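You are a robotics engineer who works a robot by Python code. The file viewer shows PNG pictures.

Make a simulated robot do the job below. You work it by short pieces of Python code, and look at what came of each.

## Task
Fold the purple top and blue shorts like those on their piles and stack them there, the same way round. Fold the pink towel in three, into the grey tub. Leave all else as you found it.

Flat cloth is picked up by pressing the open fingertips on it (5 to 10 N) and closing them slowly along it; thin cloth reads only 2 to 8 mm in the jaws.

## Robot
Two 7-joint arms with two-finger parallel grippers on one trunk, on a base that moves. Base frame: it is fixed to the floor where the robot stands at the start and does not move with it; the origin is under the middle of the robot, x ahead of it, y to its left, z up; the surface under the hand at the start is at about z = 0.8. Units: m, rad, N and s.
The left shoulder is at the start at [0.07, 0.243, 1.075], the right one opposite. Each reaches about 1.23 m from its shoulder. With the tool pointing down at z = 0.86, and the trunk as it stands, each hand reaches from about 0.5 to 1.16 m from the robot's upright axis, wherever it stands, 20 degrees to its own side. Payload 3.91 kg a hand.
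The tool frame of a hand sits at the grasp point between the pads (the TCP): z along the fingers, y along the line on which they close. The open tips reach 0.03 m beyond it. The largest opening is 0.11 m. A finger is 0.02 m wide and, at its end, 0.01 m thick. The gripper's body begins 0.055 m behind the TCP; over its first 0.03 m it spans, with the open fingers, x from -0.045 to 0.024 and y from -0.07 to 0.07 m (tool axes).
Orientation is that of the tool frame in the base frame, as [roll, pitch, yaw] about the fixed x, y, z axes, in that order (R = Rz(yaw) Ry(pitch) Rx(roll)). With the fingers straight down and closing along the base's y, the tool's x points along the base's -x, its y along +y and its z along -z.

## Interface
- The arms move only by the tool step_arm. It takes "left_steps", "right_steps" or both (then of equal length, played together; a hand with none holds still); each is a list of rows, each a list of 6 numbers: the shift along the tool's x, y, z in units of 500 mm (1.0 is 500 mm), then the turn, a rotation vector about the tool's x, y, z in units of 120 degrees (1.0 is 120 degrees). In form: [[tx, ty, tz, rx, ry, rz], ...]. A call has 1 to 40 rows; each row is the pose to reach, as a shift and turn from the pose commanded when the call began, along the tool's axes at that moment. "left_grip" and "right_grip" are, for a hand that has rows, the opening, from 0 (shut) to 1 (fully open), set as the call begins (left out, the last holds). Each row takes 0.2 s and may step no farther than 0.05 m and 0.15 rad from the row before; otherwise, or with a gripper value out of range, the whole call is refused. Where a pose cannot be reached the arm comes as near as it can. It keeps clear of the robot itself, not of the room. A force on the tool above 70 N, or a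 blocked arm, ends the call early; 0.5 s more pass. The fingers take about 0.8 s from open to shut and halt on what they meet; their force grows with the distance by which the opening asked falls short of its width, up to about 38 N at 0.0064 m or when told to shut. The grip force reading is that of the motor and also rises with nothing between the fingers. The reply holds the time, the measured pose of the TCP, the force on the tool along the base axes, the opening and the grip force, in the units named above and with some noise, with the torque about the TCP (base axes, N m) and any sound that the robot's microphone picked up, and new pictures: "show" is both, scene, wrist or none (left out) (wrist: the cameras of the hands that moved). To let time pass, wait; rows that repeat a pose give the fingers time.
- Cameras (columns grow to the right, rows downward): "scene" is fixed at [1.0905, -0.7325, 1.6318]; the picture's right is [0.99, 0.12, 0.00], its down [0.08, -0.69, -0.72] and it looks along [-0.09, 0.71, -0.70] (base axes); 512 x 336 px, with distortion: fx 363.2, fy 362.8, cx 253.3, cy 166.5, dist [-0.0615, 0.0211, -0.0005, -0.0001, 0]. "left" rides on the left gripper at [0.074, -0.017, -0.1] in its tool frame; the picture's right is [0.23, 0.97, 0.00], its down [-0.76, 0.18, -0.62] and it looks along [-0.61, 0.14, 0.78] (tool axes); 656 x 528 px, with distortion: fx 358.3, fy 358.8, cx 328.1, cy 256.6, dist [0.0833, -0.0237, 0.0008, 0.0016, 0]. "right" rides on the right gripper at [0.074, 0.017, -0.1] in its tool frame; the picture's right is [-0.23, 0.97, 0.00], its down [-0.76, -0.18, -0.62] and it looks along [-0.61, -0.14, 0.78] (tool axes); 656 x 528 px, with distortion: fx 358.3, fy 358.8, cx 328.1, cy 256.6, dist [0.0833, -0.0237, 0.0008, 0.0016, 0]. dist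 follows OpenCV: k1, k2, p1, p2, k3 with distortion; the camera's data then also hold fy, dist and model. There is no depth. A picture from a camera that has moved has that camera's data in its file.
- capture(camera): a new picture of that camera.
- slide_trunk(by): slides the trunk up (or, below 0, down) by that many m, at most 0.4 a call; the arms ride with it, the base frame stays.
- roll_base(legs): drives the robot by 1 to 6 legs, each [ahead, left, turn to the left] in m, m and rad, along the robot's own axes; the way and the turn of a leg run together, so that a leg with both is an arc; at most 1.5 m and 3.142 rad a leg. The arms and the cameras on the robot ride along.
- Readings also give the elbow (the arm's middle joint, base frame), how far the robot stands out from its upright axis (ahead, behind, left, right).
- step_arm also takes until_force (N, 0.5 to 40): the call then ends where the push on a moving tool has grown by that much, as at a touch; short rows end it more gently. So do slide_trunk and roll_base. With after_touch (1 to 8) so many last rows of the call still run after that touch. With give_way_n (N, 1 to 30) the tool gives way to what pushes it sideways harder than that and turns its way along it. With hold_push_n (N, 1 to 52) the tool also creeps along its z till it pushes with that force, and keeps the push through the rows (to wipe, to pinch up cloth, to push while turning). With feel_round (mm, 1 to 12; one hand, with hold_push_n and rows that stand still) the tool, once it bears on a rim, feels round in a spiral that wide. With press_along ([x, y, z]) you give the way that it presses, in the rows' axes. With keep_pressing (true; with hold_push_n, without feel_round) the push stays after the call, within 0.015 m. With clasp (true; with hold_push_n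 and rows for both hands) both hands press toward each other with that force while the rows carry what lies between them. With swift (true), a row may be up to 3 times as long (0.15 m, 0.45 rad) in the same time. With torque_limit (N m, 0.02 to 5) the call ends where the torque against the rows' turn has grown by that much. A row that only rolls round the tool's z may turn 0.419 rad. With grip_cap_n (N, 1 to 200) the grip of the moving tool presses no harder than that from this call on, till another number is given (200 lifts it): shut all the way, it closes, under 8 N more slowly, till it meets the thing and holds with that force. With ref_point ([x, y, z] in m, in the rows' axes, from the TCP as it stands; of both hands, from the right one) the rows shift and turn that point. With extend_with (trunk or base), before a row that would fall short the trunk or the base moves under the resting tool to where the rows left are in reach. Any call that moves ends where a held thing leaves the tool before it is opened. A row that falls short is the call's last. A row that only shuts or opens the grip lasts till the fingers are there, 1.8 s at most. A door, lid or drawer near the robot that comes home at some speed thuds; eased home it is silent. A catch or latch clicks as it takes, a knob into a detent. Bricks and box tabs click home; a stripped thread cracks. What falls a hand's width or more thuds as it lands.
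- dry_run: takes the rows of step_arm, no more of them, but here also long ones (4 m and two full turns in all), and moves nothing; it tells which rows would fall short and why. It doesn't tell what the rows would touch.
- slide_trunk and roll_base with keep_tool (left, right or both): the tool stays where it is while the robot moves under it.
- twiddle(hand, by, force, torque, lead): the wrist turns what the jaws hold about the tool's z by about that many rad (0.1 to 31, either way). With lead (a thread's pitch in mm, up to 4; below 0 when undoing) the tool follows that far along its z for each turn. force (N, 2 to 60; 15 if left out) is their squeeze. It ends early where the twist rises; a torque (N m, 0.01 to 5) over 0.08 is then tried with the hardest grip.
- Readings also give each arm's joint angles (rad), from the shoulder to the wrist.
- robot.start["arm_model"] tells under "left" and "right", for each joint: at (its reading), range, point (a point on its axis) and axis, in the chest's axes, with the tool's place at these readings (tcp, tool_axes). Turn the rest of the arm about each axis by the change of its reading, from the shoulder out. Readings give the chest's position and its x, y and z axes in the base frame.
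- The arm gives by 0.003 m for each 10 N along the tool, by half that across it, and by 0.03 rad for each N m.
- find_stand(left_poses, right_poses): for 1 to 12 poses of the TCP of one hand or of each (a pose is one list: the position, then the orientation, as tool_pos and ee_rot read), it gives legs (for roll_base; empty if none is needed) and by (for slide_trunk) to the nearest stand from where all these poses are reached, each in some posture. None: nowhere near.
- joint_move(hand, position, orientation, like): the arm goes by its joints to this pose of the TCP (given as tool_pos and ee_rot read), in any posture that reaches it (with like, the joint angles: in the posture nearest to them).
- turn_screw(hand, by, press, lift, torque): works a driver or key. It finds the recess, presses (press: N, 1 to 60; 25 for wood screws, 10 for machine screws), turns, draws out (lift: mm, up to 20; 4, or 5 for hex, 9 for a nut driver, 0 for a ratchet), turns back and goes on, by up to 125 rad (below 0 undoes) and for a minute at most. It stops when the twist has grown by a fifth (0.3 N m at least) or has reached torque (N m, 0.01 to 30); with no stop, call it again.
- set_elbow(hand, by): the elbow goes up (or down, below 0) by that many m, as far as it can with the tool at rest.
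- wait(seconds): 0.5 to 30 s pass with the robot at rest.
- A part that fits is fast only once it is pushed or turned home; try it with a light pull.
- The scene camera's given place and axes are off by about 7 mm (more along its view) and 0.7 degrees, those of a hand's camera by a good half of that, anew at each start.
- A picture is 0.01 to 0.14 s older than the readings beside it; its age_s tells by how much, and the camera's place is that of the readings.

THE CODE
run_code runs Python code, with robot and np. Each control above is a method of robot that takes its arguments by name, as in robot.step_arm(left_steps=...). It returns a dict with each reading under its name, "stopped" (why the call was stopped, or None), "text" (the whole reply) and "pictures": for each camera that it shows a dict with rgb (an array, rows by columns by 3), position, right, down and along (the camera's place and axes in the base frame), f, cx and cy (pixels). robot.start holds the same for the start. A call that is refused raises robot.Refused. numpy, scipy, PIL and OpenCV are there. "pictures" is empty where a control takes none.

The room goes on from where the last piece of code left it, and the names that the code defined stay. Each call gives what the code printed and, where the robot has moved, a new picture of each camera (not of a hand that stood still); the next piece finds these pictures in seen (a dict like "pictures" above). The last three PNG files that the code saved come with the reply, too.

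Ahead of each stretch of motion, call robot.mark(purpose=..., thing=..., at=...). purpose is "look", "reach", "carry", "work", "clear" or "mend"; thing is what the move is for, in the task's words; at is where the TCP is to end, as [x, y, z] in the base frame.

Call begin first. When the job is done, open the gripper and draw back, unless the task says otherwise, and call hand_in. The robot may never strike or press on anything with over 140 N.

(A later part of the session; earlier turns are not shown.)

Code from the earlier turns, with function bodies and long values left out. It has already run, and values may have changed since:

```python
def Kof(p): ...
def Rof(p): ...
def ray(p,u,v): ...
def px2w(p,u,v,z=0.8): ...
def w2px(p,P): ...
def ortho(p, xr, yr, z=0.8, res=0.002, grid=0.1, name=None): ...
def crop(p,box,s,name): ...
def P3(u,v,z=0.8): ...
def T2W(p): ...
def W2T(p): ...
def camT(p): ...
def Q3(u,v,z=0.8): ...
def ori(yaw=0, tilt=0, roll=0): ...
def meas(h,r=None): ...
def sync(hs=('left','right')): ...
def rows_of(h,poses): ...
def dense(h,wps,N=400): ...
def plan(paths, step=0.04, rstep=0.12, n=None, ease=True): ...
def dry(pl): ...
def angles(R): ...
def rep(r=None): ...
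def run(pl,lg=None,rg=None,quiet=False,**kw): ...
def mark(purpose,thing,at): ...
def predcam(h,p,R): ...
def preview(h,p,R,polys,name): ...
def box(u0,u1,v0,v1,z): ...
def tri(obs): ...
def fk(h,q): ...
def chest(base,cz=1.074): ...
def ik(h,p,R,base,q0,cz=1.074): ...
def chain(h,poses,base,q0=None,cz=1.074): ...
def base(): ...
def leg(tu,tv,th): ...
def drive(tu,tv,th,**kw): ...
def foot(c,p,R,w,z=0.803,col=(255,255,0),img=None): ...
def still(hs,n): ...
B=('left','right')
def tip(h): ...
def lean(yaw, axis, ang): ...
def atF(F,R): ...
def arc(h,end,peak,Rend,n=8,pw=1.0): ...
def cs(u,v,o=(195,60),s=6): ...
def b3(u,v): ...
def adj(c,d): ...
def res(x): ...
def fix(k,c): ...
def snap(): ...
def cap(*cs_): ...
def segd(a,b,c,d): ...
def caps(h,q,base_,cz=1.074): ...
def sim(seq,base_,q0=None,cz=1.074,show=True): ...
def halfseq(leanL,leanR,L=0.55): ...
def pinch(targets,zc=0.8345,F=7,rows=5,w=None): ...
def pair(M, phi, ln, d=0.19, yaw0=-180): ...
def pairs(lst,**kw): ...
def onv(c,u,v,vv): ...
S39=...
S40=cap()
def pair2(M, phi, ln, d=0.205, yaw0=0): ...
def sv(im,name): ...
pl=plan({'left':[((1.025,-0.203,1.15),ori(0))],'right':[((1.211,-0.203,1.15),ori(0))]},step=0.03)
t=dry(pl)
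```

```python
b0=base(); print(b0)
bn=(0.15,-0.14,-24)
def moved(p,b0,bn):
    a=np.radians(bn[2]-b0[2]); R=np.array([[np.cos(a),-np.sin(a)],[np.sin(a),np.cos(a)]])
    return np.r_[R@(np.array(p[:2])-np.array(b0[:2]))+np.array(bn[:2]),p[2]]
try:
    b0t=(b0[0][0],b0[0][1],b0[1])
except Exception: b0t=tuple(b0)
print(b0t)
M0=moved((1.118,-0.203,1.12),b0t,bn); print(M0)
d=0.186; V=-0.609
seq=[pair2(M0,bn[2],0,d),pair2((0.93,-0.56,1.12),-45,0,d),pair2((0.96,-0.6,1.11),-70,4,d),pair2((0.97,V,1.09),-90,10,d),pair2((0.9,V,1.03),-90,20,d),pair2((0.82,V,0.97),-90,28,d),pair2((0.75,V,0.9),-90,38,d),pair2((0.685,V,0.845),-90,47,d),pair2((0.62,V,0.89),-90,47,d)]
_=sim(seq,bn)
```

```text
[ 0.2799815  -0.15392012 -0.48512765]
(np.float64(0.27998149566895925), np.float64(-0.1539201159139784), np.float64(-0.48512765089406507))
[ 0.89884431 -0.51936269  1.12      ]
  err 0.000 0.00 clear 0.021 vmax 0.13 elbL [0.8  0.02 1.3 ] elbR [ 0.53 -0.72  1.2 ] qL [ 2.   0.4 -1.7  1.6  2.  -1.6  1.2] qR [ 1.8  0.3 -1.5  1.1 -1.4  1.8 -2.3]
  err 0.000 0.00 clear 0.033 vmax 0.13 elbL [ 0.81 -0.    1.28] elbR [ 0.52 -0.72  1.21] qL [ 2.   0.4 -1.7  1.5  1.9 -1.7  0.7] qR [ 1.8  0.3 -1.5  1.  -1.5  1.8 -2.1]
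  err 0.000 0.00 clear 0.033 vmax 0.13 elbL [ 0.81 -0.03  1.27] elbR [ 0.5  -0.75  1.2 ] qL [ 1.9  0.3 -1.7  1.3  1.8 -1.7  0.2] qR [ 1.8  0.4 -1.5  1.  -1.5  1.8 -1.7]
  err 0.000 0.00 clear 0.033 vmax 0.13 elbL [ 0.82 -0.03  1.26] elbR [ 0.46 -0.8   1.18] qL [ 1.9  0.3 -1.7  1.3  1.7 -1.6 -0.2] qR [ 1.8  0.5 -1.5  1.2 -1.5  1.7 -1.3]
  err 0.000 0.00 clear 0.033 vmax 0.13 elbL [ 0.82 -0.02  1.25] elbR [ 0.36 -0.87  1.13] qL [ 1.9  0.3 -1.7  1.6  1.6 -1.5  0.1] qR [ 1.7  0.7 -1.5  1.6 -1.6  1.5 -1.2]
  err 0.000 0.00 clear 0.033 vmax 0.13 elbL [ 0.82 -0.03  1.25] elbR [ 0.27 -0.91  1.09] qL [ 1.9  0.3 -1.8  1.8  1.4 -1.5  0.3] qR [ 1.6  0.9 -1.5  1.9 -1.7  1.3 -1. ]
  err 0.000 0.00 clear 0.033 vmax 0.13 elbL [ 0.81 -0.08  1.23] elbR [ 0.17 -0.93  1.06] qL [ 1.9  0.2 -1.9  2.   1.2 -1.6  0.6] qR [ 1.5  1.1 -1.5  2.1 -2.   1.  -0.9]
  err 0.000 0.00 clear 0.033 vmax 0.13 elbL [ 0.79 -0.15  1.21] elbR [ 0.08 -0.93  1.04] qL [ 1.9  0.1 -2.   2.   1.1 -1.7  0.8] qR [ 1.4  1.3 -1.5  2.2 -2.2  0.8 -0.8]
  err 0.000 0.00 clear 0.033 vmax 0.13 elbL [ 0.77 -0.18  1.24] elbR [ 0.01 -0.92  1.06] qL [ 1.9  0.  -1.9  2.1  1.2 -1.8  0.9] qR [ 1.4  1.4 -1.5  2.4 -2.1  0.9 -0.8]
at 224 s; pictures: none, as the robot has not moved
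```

```python
mark('carry','blue shorts',(0.685,-0.609,0.865))
r=drive(0.15,-0.14,-24)
seq=[pair2((0.93,-0.56,1.12),-45,0,d),pair2((0.955,-0.595,1.115),-70,3,d),pair2((0.965,V,1.11),-90,8,d)]
pl=plan({'left':[s[0] for s in seq],'right':[s[1] for s in seq]},step=0.03,rstep=0.09)
t=dry(pl); print(t,len(pl['left']))
if 'fall short' not in t:
    r=run(pl)
```

```text
t 225.3 stopped None base [ 0.146 -0.141] -24.3 out [1.0, 0.27, 0.5, 0.47] chest z 1.0735
  left [ 0.8214 -0.485   1.1437] [-23.5  -0.6  -0.1] F [ 0.6  0.  -1. ] w 0.0108 gf 35.1 elb [0.81 0.02 1.3 ] q [ 2.04  0.39 -1.68  1.62  2.   -1.62  1.23]
  right [ 0.9905 -0.5598  1.1438] [-23.5  -0.3  -0.1] F [ 0.2  0.5 -1.2] w 0.0095 gf 36.5 elb [ 0.52 -0.72  1.21] q [ 1.82  0.32 -1.46  1.14 -1.44  1.84 -2.3 ]
every row is in reach 16
t 230.0 stopped None base [ 0.146 -0.141] -24.3 out [1.02, 0.27, 0.46, 0.57] chest z 1.0729
  left [ 0.9575 -0.516   1.1409] [-89.9  -0.1   8. ] F [-0.  -1.7 -1. ] w 0.0073 gf 21.3 elb [ 0.82 -0.02  1.26] q [ 1.94  0.32 -1.64  1.33  1.75 -1.68 -0.15]
  right [ 0.9573 -0.7027  1.1412] [-89.9   0.1   8.2] F [ 0.5  1.6 -1. ] w 0.0081 gf 30.9 elb [ 0.45 -0.8   1.2 ] q [ 1.82  0.52 -1.47  1.22 -1.5   1.71 -1.28]
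  * left joints allow a turn about the tool's z of [2.793, -3.142]
  * right joints allow a turn about the tool's z of [4.363, -1.571]
at 230 s; pictures: scene, right, left
```

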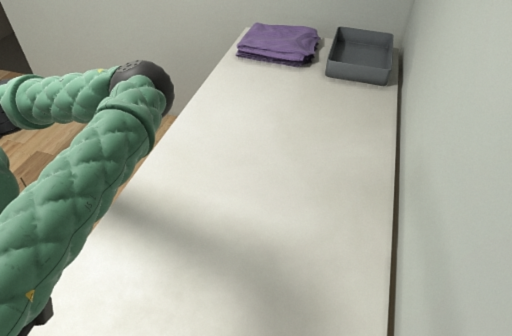

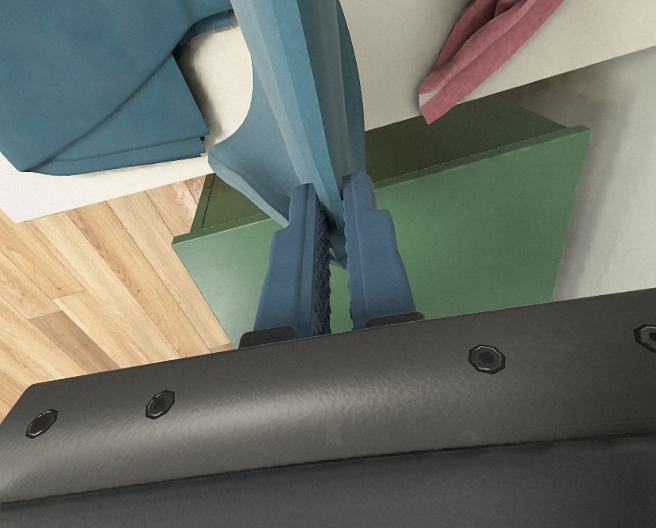

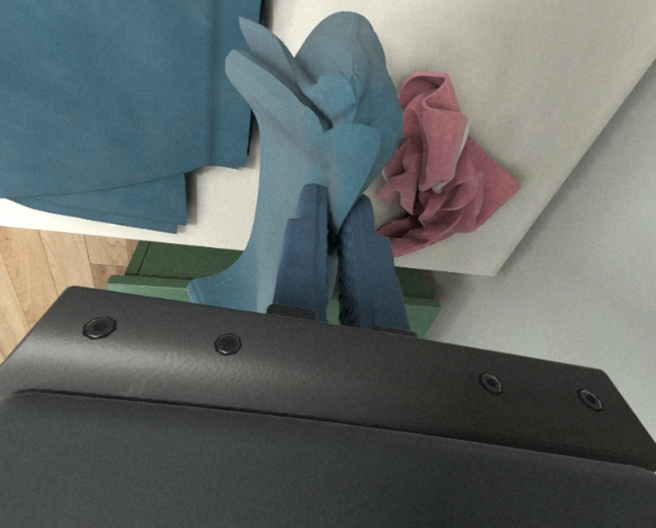

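```python
S45=cap('left','right')
crop(S45['left'],(150,0,450,320),3,'/tmp/c1.png')
crop(S45['right'],(150,0,450,320),3,'/tmp/c2.png')
ortho(S45['left'],(0.58,1.42),(-0.85,-0.4),z=0.826,res=0.001,grid=0.05,name='/tmp/ol.png')
r=robot.dry_run(left_steps=[[0,0,0,0,0,0]]); print(r['text'][:600])
```

```text
every row is in reach
at 230 s; pictures: scene, c1.png, c2.png, ol.png
```

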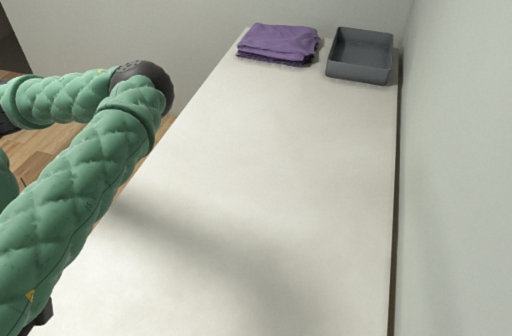

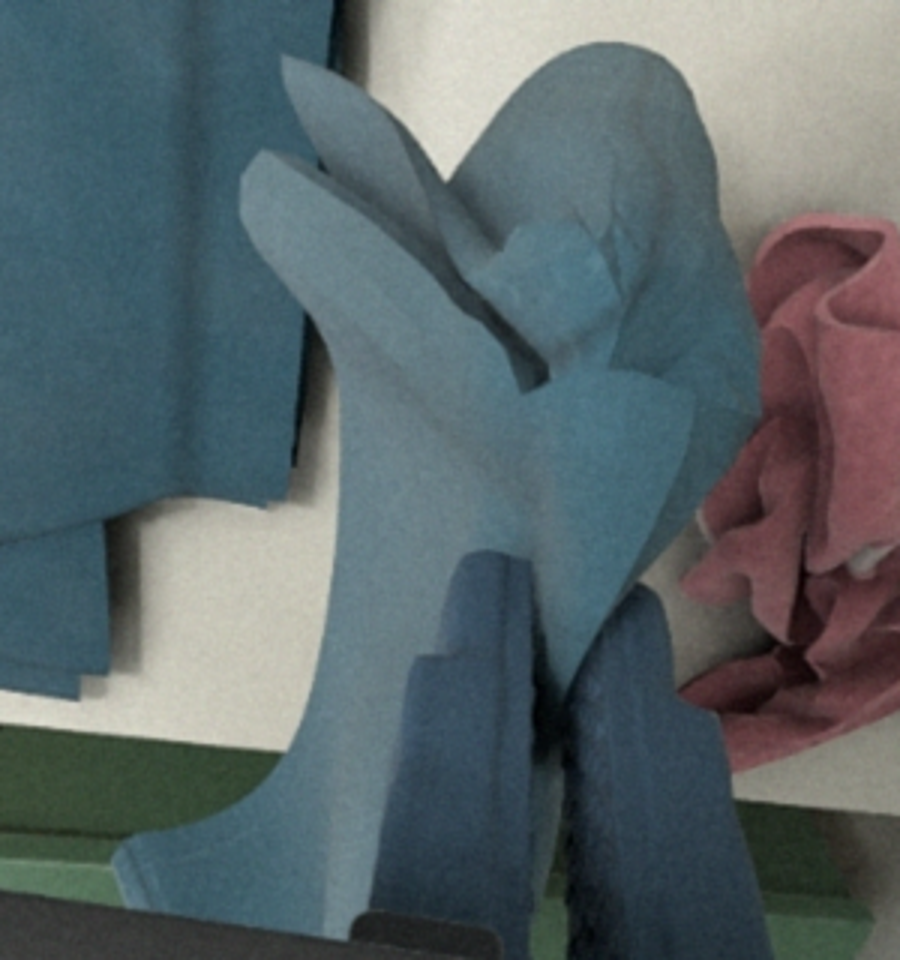

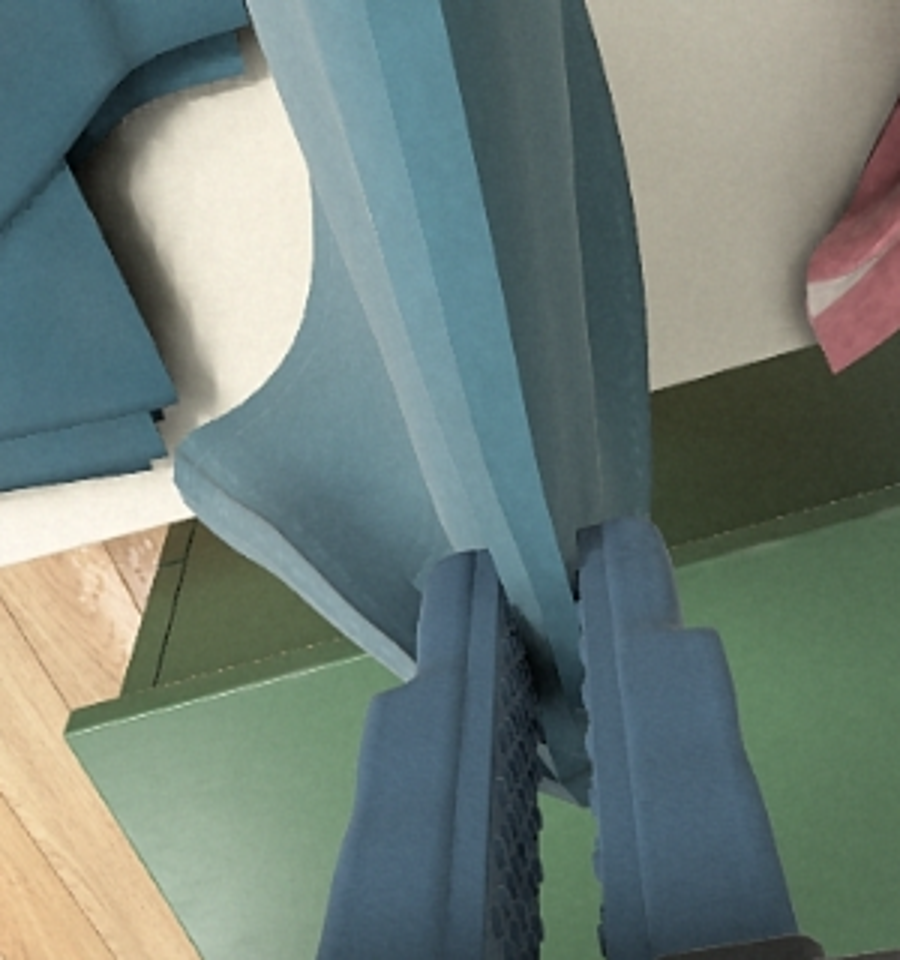

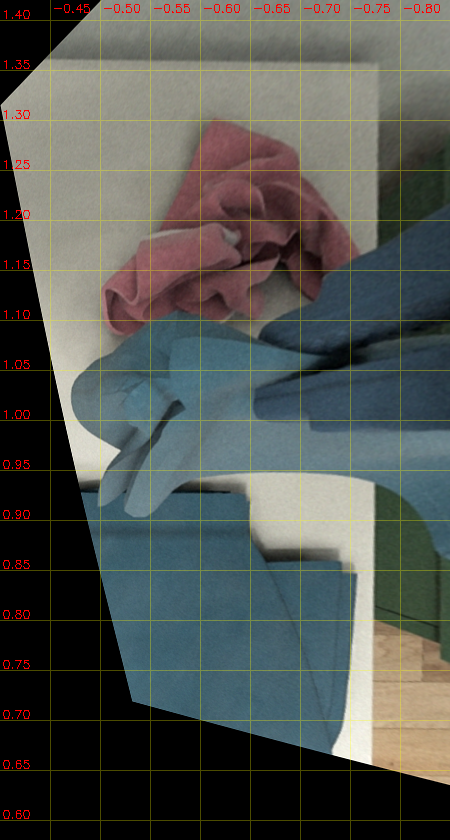

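```python
print(tri([(S45['left'],189,288),(S45['right'],209,152)]))
for z in (0.93,0.95,0.97):
    print(z,px2w(S45['left'],244,18,z).round(3),px2w(S45['left'],233,55,z).round(3))
for z in (0.87,0.9,0.95,1.0,1.05):
    print('waist',z,px2w(S45['left'],352,14,z).round(3),px2w(S45['left'],402,130,z).round(3),px2w(S45['right'],365,130,z).round(3))
```

```text
(array([ 0.88476555, -0.7146193 ,  0.96806932]), [0.0005, 0.0005])
0.93 [ 0.917 -0.483  0.93 ] [ 0.911 -0.507  0.93 ]
0.95 [ 0.918 -0.48   0.95 ] [ 0.912 -0.503  0.95 ]
0.97 [ 0.918 -0.478  0.97 ] [ 0.913 -0.499  0.97 ]
waist 0.87 [ 1.004 -0.469  0.87 ] [ 1.086 -0.554  0.87 ] [ 1.019 -0.767  0.87 ]
waist 0.9 [ 0.998 -0.466  0.9  ] [ 1.073 -0.545  0.9  ] [ 1.014 -0.756  0.9  ]
waist 0.95 [ 0.987 -0.463  0.95 ] [ 1.051 -0.53   0.95 ] [ 1.006 -0.738  0.95 ]
waist 1.0 [ 0.977 -0.459  1.   ] [ 1.03  -0.514  1.   ] [ 0.998 -0.719  1.   ]
waist 1.05 [ 0.966 -0.455  1.05 ] [ 1.008 -0.499  1.05 ] [ 0.99 -0.7   1.05]
at 230 s; pictures: none, as the robot has not moved
```

```python
d=0.183
seq=[pair2((0.98,V,1.10),-90,30,d),pair2((0.99,V,1.075),-90,55,d)]
rest=[pair2((0.93,V,1.0),-90,55,d),pair2((0.80,V,0.915),-90,55,d),pair2((0.685,V,0.845),-90,52,d),pair2((0.62,V,0.88),-90,52,d)]
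_=sim(seq+rest,base())
pl=plan({'left':[s[0] for s in seq],'right':[s[1] for s in seq]},step=0.03,rstep=0.11)
t=dry(pl); print(t,len(pl['left']))
if 'fall short' not in t:
    r=run(pl)
```

```text
err 0.000 0.00 clear 0.030 vmax 0.13 elbL [ 0.81 -0.02  1.28] elbR [ 0.41 -0.84  1.15] qL [ 2.   0.3 -1.8  1.5  1.4 -1.5 -0. ] qR [ 1.7  0.6 -1.4  1.4 -1.7  1.3 -1.2]
  err 0.000 0.00 clear 0.030 vmax 0.13 elbL [ 0.81 -0.02  1.28] elbR [ 0.35 -0.87  1.09] qL [ 2.   0.3 -1.9  1.6  1.  -1.5  0.2] qR [ 1.6  0.7 -1.4  1.6 -2.   0.9 -1. ]
  err 0.000 0.00 clear 0.030 vmax 0.13 elbL [ 0.81 -0.04  1.26] elbR [ 0.3  -0.9   1.05] qL [ 1.9  0.3 -1.9  1.8  1.  -1.6  0.3] qR [ 1.5  0.9 -1.4  1.8 -2.1  0.9 -0.9]
  err 0.000 0.00 clear 0.030 vmax 0.13 elbL [ 0.81 -0.09  1.22] elbR [ 0.17 -0.93  1.02] qL [ 1.9  0.2 -1.9  1.9  0.9 -1.7  0.6] qR [ 1.4  1.1 -1.4  2.1 -2.3  0.8 -0.8]
  err 0.000 0.00 clear 0.030 vmax 0.13 elbL [ 0.8  -0.16  1.17] elbR [ 0.07 -0.93  1.02] qL [ 1.8  0.1 -1.9  2.   1.  -1.8  0.8] qR [ 1.3  1.3 -1.4  2.3 -2.4  0.8 -0.7]
  err 0.000 0.00 clear 0.030 vmax 0.13 elbL [ 0.78 -0.19  1.19] elbR [-0.   -0.92  1.05] qL [ 1.8  0.  -1.9  2.1  1.1 -1.9  0.9] qR [ 1.3  1.4 -1.4  2.4 -2.3  0.8 -0.8]
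every row is in reach 10
t 232.9 stopped None base [ 0.146 -0.141] -24.3 out [1.0, 0.27, 0.46, 0.69] chest z 1.073
  left [ 0.9626 -0.5162  1.0944] [-89.8   0.3  54.9] F [ 0.5 -0.5 -1.3] w 0.0069 gf 19.7 elb [ 0.8  -0.01  1.3 ] q [ 2.05  0.32 -1.92  1.68  1.04 -1.51  0.23]
  right [ 0.9621 -0.7008  1.0944] [-90.2  -0.2  55. ] F [ 1.   0.9 -1.8] w 0.0046 gf 37.9 elb [ 0.34 -0.88  1.11] q [ 1.63  0.78 -1.4   1.66 -2.    0.93 -0.98]
  * left joints allow a turn about the tool's z of [3.316, -4.014]
  * right joints allow a turn about the tool's z of [4.712, -2.094]
at 233 s; pictures: scene, right, left
```

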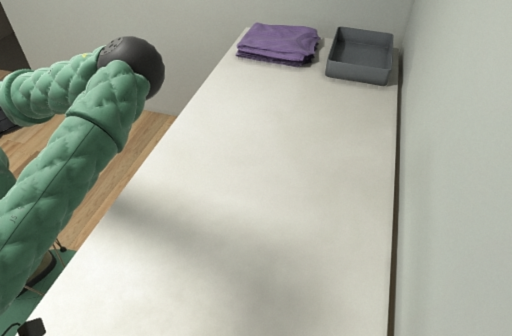

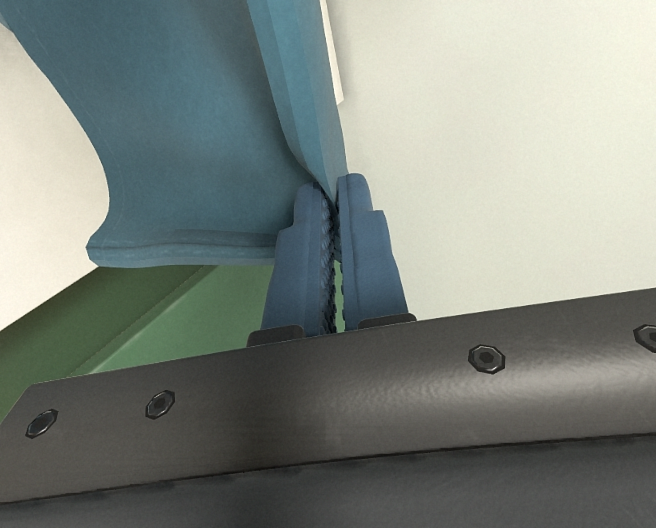

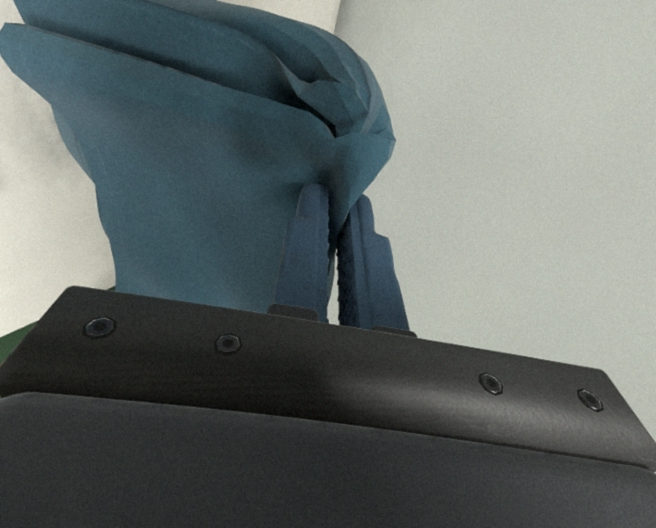

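```python
seq=[pair2((0.92,V,1.012),-90,55,d),pair2((0.80,V,0.925),-90,54,d),pair2((0.72,V,0.872),-90,52,d),pair2((0.672,V,0.848),-90,50,d)]
pl=plan({'left':[s[0] for s in seq],'right':[s[1] for s in seq]},step=0.03,rstep=0.11)
t=dry(pl); print(t,len(pl['left']))
if 'fall short' not in t:
    r=run(pl)
```

```text
every row is in reach 15
t 238.8 stopped None base [ 0.146 -0.141] -24.3 out [0.71, 0.27, 0.32, 0.85] chest z 1.0732
  left [ 0.6466 -0.5167  0.8681] [-89.9   0.2  49.9] F [0.8 0.6 0.3] w 0.0069 gf 19.8 elb [ 0.79 -0.17  1.22] q [ 1.88  0.04 -1.97  2.07  1.09 -1.76  0.89]
  right [ 0.6463 -0.701   0.8682] [-90.1  -0.   50.1] F [ 1.6 -0.1 -0.5] w 0.0046 gf 37.7 elb [ 0.05 -0.93  1.04] q [ 1.33  1.32 -1.48  2.31 -2.33  0.81 -0.74]
  * left joints allow a turn about the tool's z of [4.014, -2.269]
  * right joints allow a turn about the tool's z of [3.84, -2.618]
at 239 s; pictures: scene, right, left
```

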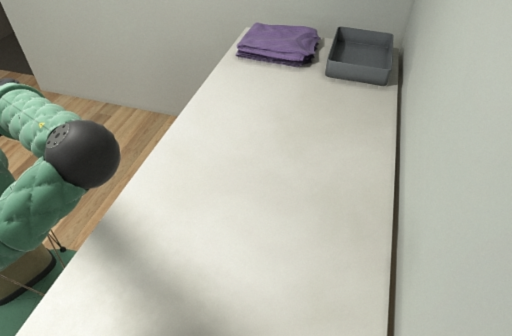

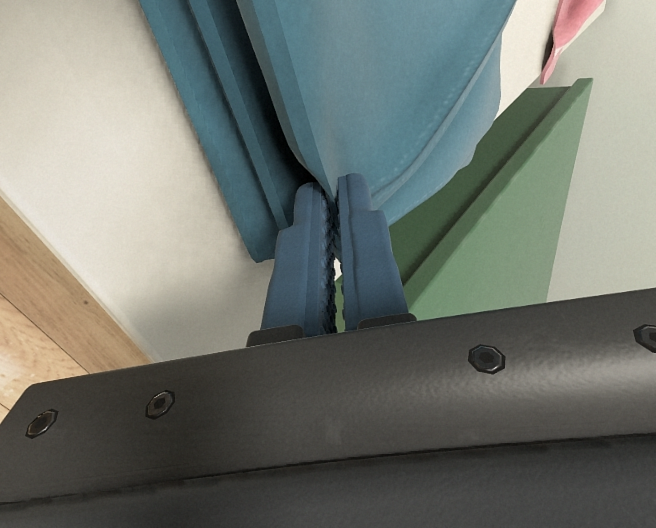

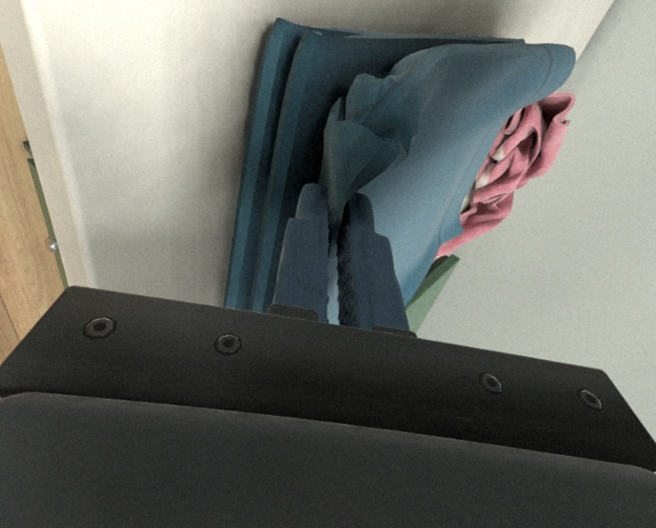

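```python
S46=cap('left','right')
ortho(S46['left'],(0.58,1.1),(-0.8,-0.4),z=0.84,res=0.0007,grid=0.05,name='/tmp/ol.png')
ortho(S46['right'],(0.58,1.1),(-0.85,-0.55),z=0.835,res=0.0007,grid=0.05,name='/tmp/or.png')
crop(S46['left'],(220,0,600,300),3,'/tmp/c1.png')
```

```text
at 239 s; pictures: ol.png, or.png, c1.png
```

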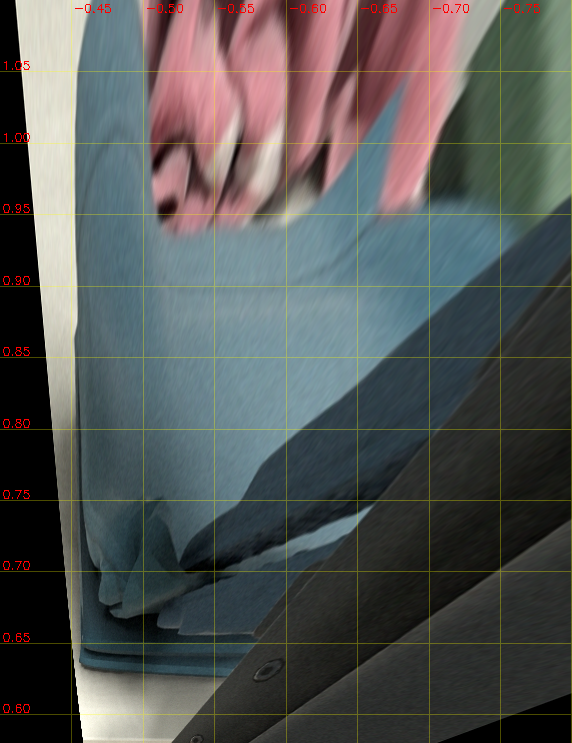

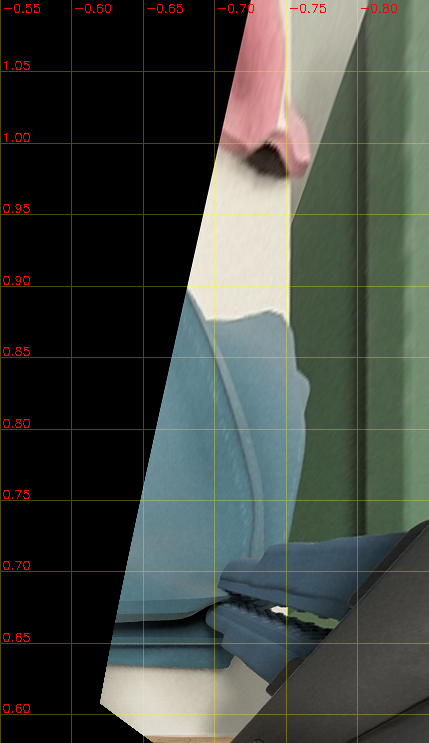

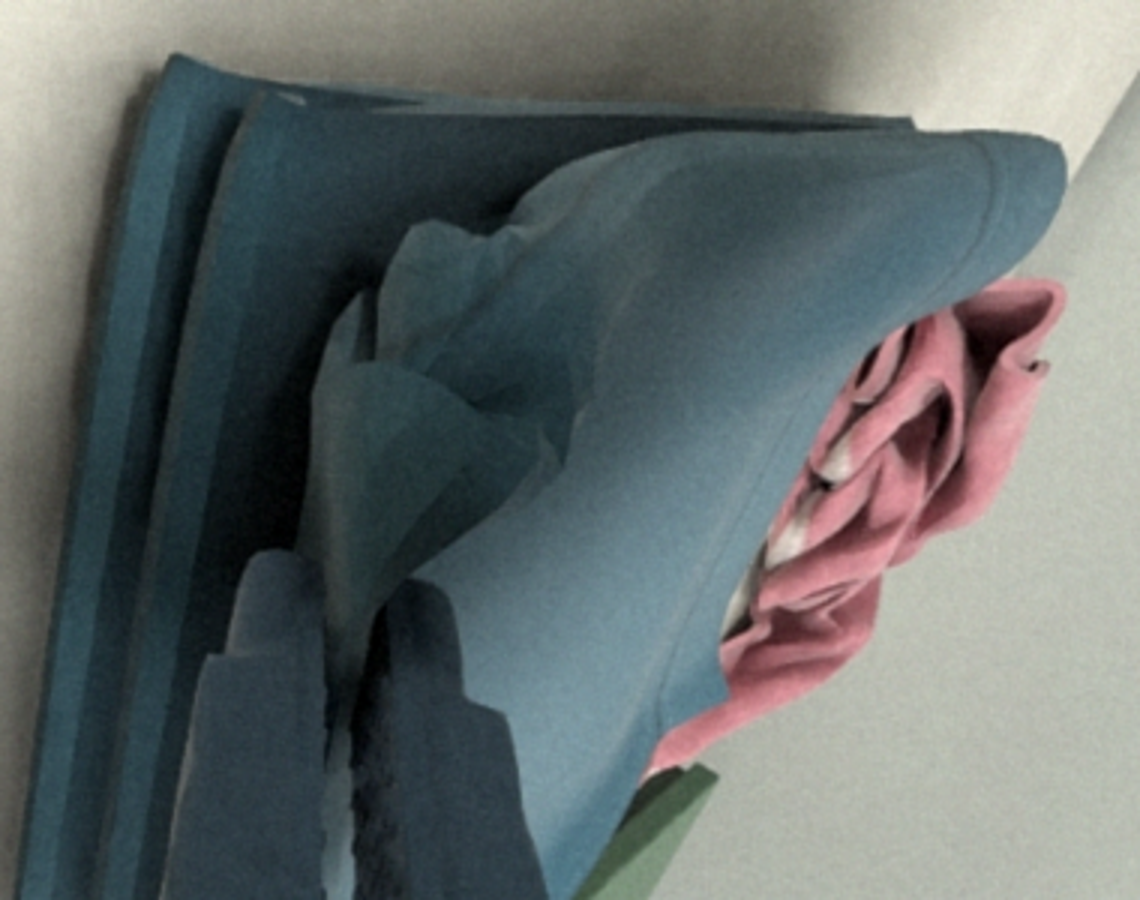

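```python
seq=[pair2((0.664,V,0.847),-90,50,d)]
pl=plan({'left':[s[0] for s in seq],'right':[s[1] for s in seq]},n=2)
r=run(pl,quiet=True)
mark('clear','blue shorts',(0.72,-0.6,1.03))
r=run(still(B,2),lg=0.24,rg=0.24,quiet=True)
seq=[pair2((0.635,V,0.865),-90,48,d),pair2((0.64,V,0.92),-90,32,d+0.01),pair2((0.73,V+0.03,1.0),-90,5,d+0.03)]
pl=plan({'left':[s[0] for s in seq],'right':[s[1] for s in seq]},step=0.035,rstep=0.12)
t=dry(pl); print(t,len(pl['left']))
if 'fall short' not in t:
    r=run(pl)
```

```text
every row is in reach 10
t 243.0 stopped None base [ 0.146 -0.141] -24.3 out [0.8, 0.27, 0.49, 0.74] chest z 1.0733
  left [ 0.724 -0.472  1.031] [-90.2  -0.2   5.4] F [-0.1 -0.1  0.7] w 0.0267 gf 0.0 elb [0.83 0.02 1.23] q [ 1.88  0.41 -1.61  1.92  1.76 -1.58  0.35]
  right [ 0.7236 -0.6853  1.0308] [-89.8  -0.    5.1] F [0.6 0.  0.3] w 0.0266 gf 0.1 elb [ 0.27 -0.91  1.12] q [ 1.69  0.93 -1.43  1.9  -1.48  1.7  -1.02]
  * left joints allow a turn about the tool's z of [3.316, -3.316]
  * right joints allow a turn about the tool's z of [4.014, -1.92]
at 243 s; pictures: scene, right, left
```

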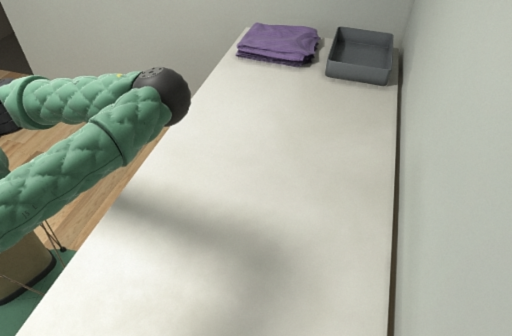

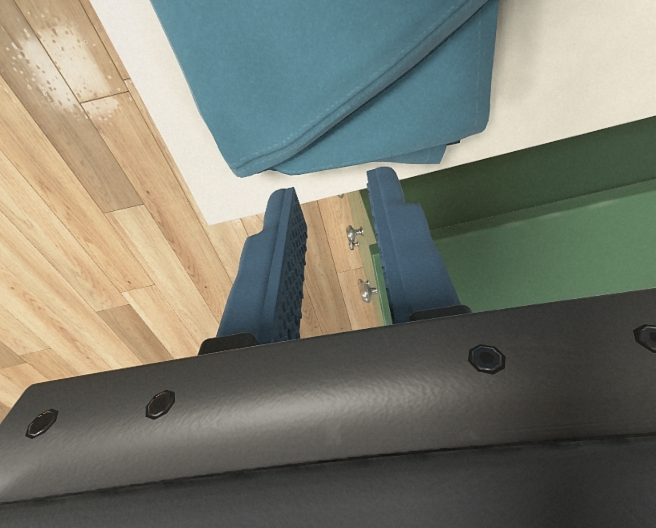

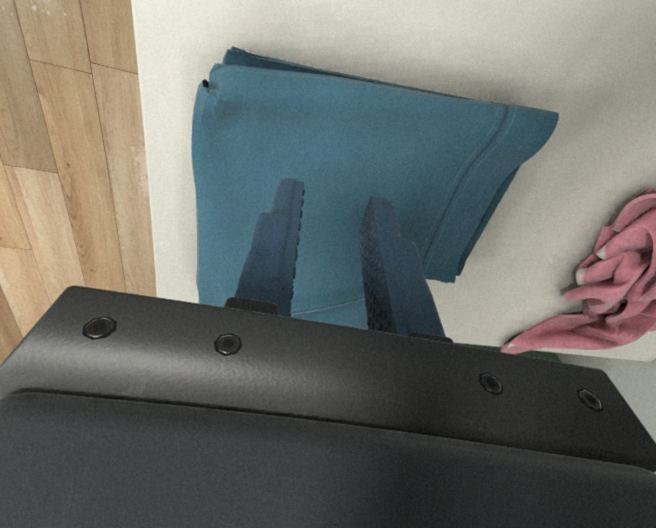

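```python
S47=cap('left','right')
ortho(S47['left'],(0.58,1.1),(-0.8,-0.38),z=0.84,res=0.0007,grid=0.05,name='/tmp/ol.png')
ortho(S47['right'],(0.58,1.1),(-0.85,-0.55),z=0.835,res=0.0007,grid=0.05,name='/tmp/or.png')
crop(S47['left'],(170,20,600,330),3,'/tmp/c1.png')
# waist corner at the centre fold
print(tri([(S47['left'],558,115),(S46['left'],574,52)]))
print(tri([(S47['left'],505,108),(S46['left'],550,48)]))
```

```text
(array([ 0.91195783, -0.44920756,  0.86444047]), [0.0035, 0.0035])
(array([ 0.87383944, -0.4513493 ,  0.85620596]), [0.0015, 0.0015])
at 243 s; pictures: ol.png, or.png, c1.png
```

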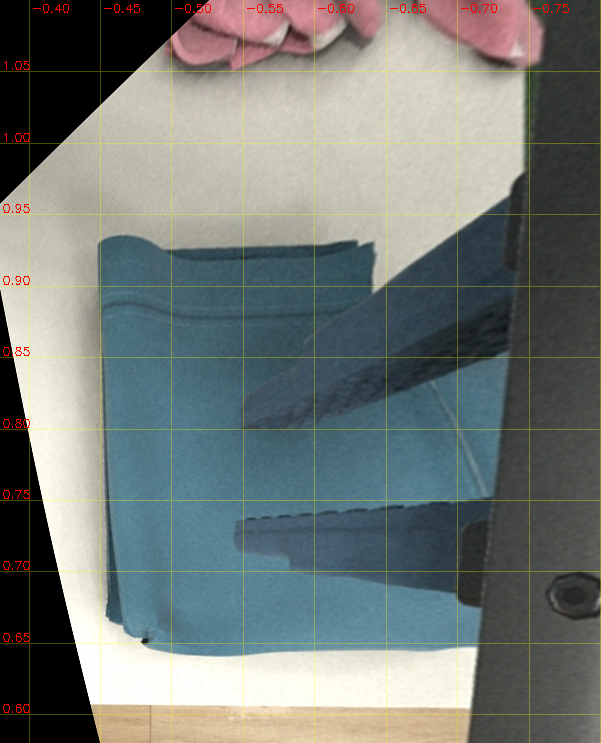

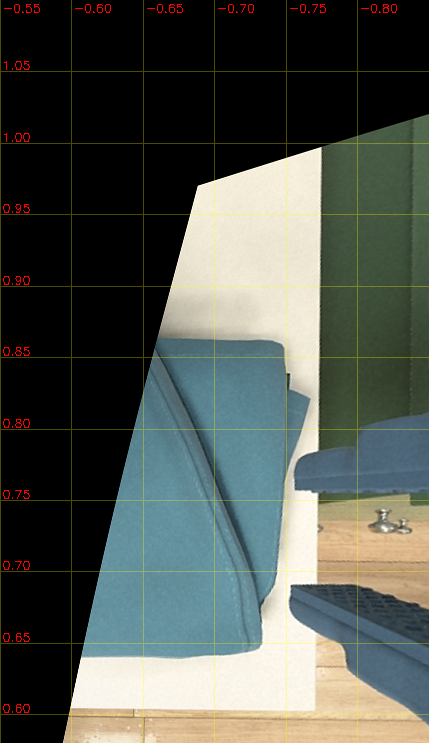

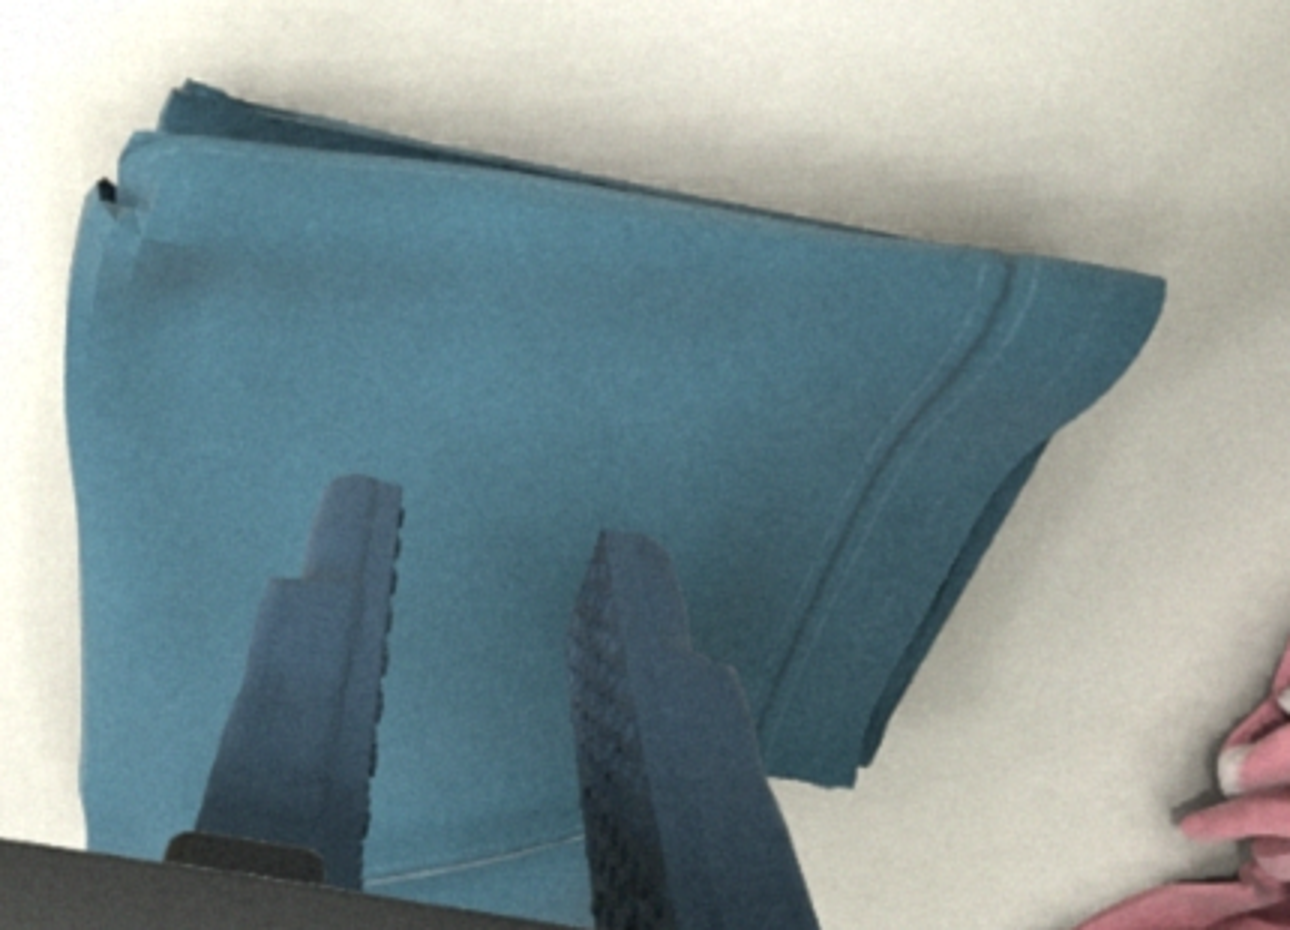

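```python
crop(S45['left'],(365,55,535,270),5,'/tmp/c1.png')
crop(S47['left'],(490,170,656,370),5,'/tmp/c2.png')
print([k for k in S39],[k for k in S40])
sv(S40['right']['rgb'],'c3')
```

```text
['scene', 'left', 'right'] ['scene', 'left', 'right']
at 243 s; pictures: c1.png, c2.png, c3.png
```

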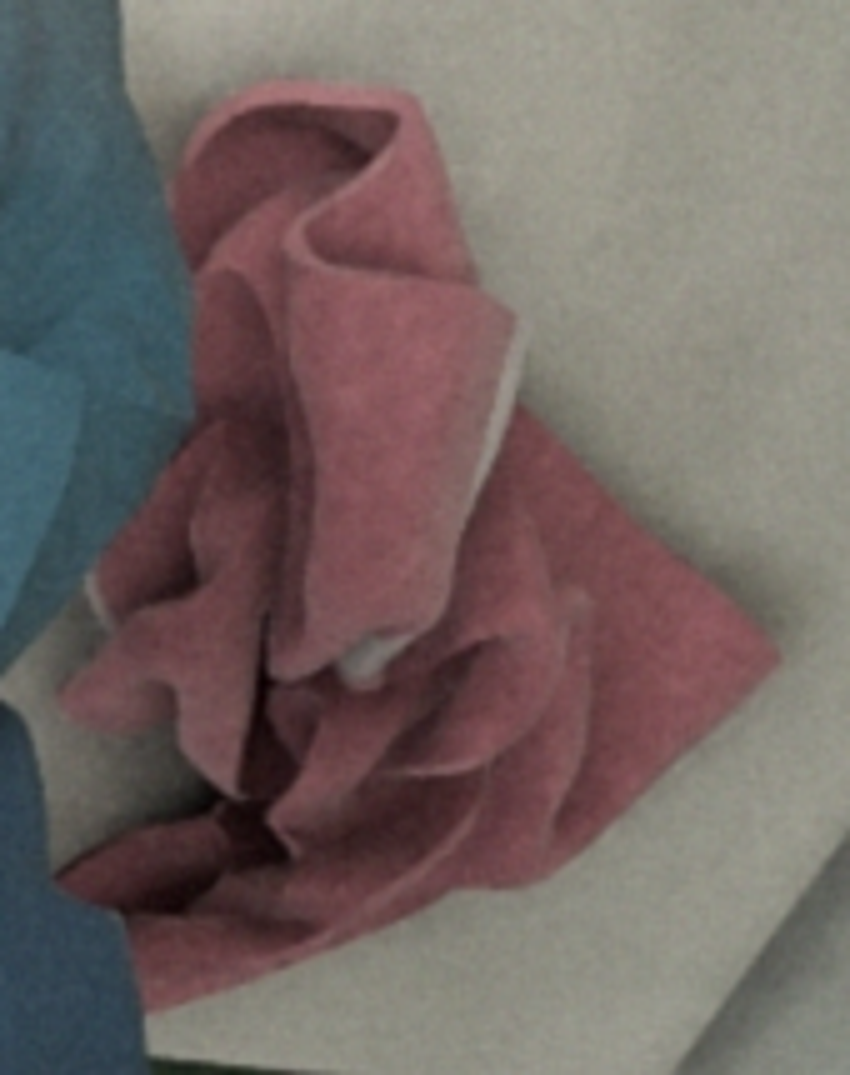

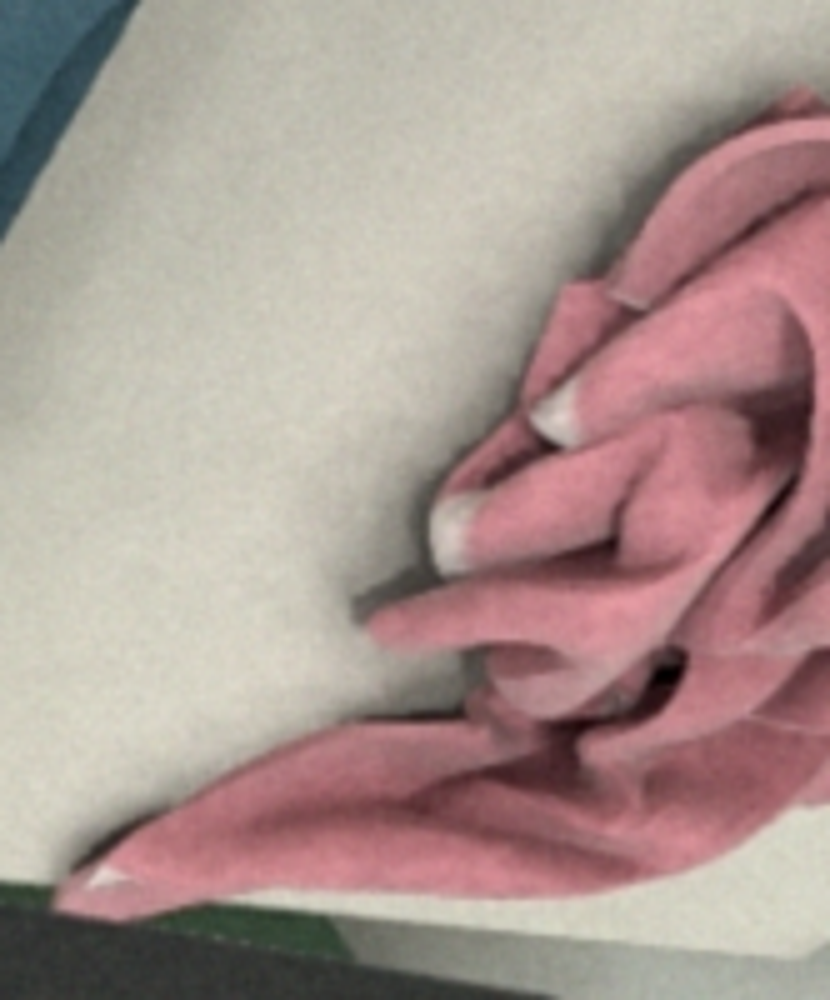

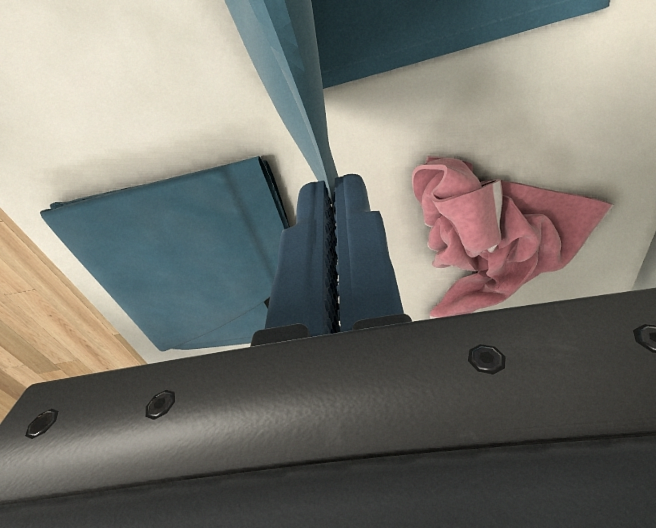

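```python
mark('work','blue shorts',(0.875,-0.464,0.868))
pl=plan({'left':[((0.85,-0.466,0.97),ori(-90)),((0.875,-0.464,0.905),ori(-90))],
         'right':[((0.80,-0.70,1.05),ori(-90)),((0.86,-0.72,1.06),ori(-90))]},step=0.04)
t=dry(pl); print(t)
if 'fall short' not in t:
    r=run(pl,lg=0.36,rg=0.45,quiet=True)
    pl=plan({'left':[((0.875,-0.464,0.855),ori(-90))]},n=5,ease=False)
    r=run(pl,until_force=6)
```

```text
every row is in reach
t 247.4 stopped stopped in row 5 (left hand): the force on the tool changed by as much as was asked; the commanded pose now lies on the row's line, as far along as the tool got base [ 0.146 -0.141] -24.3 out [0.94, 0.27, 0.53, 0.65] chest z 1.0735
  left [ 0.8727 -0.4638  0.8724] [-90.1  -0.2   0.1] F [0.2 0.2 1.3] w 0.0398 gf 0.2 elb [0.86 0.04 1.12] q [ 1.68  0.46 -1.72  1.69  1.64 -1.46  0.06]
  right [ 0.856  -0.7198  1.0615] [-89.8   0.1   0.1] F [ 0.4  0.4 -0.1] w 0.0496 gf 0.1 elb [ 0.38 -0.86  1.15] q [ 1.73  0.7  -1.46  1.48 -1.48  1.79 -1.19]
  * left joints allow a turn about the tool's z of [2.967, -2.967]
  * stopped in row 5 (left hand) the force on the tool changed by as much as was asked; the commanded pose now lies on the row's line, as far along as the tool got
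at 247 s; pictures: scene, right, left
```

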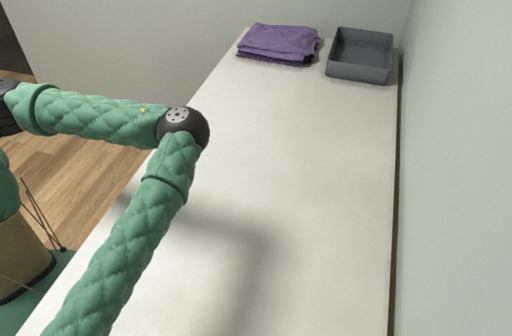

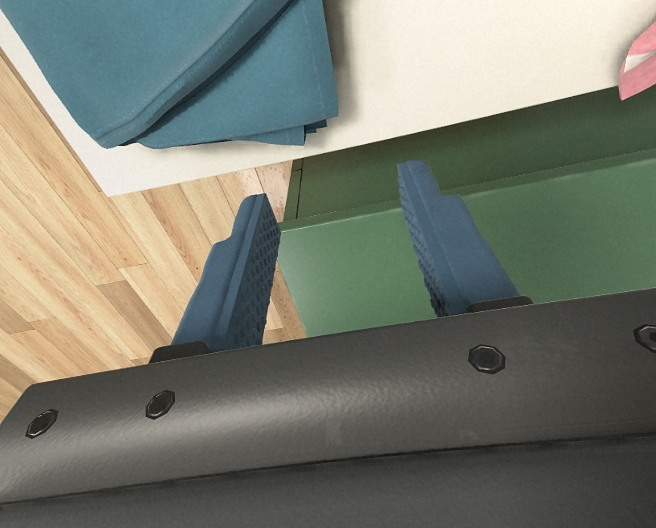

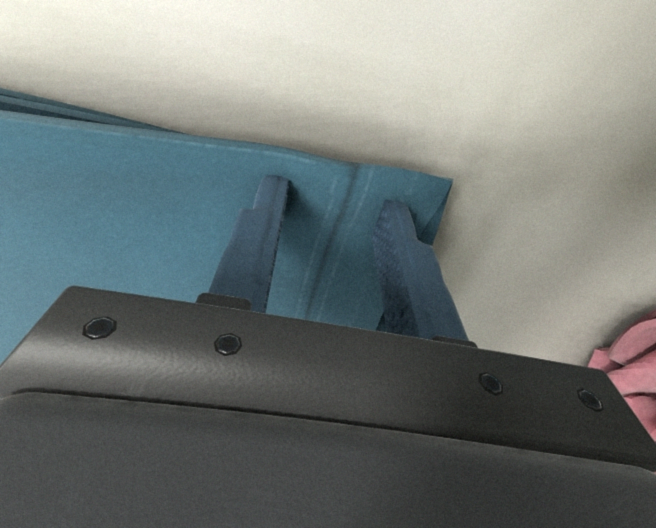

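```python
ortho(S45['left'],(1.05,1.42),(-0.82,-0.46),z=0.803,res=0.0005,grid=0.05,name='/tmp/ol.png')
ortho(S40['right'],(1.05,1.42),(-0.82,-0.46),z=0.803,res=0.0005,grid=0.05,name='/tmp/or.png')
print(tri([(S45['left'],365+780/5,55+655/5),(S40['right'],612,204)]))
bn=(0.27,-0.30,-8)
b0=base()
print(moved((0.85,-0.42,1.08),b0,bn),moved((0.86,-0.72,1.06),b0,bn))
_=sim([(((0.9,-0.2,1.1),ori(-60)),((1.1,-0.66,1.05),ori(-75))),(((0.9,-0.2,1.1),ori(-60)),((1.29,-0.63,0.9),ori(-85))),(((0.9,-0.2,1.1),ori(-60)),((1.29,-0.63,0.835),ori(-85))),(((0.9,-0.1,1.1),ori(-60)),((1.1,-0.5,1.3),ori(-85)))],bn)
```

```text
(array([ 1.3240868 , -0.62302936,  0.80304008]), [0.0011, 0.0011])
[ 1.02381342 -0.36971681  1.08      ] [ 1.11771186 -0.65481869  1.06      ]
  err 0.000 0.00 clear 0.335 vmax 0.36 elbL [0.77 0.28 1.21] elbR [ 0.69 -0.93  1.14] qL [ 2.   0.9 -1.6  2.1  1.9 -1.7  0.3] qR [ 1.7  0.7 -1.5  1.5 -1.5  1.8 -1.2]
  err 0.000 0.00 clear 0.335 vmax 0.36 elbL [0.77 0.28 1.21] elbR [ 0.81 -0.76  1.08] qL [ 2.   0.9 -1.6  2.1  1.9 -1.7  0.3] qR [ 1.6  0.3 -1.5  0.8 -1.6  1.6 -1.3]
  err 0.000 0.00 clear 0.335 vmax 0.36 elbL [0.77 0.28 1.21] elbR [ 0.81 -0.76  1.05] qL [ 2.   0.9 -1.6  2.1  1.9 -1.7  0.3] qR [ 1.5  0.3 -1.6  0.8 -1.6  1.5 -1.3]
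  err 0.000 0.00 clear 0.310 vmax 0.43 elbL [0.7  0.35 1.19] elbR [ 0.75 -0.79  1.28] qL [ 2.   1.1 -1.6  2.1  1.9 -1.8  0.2] qR [ 2.   0.4 -1.4  1.2 -1.3  2.  -0.9]
at 247 s; pictures: ol.png, or.png
```

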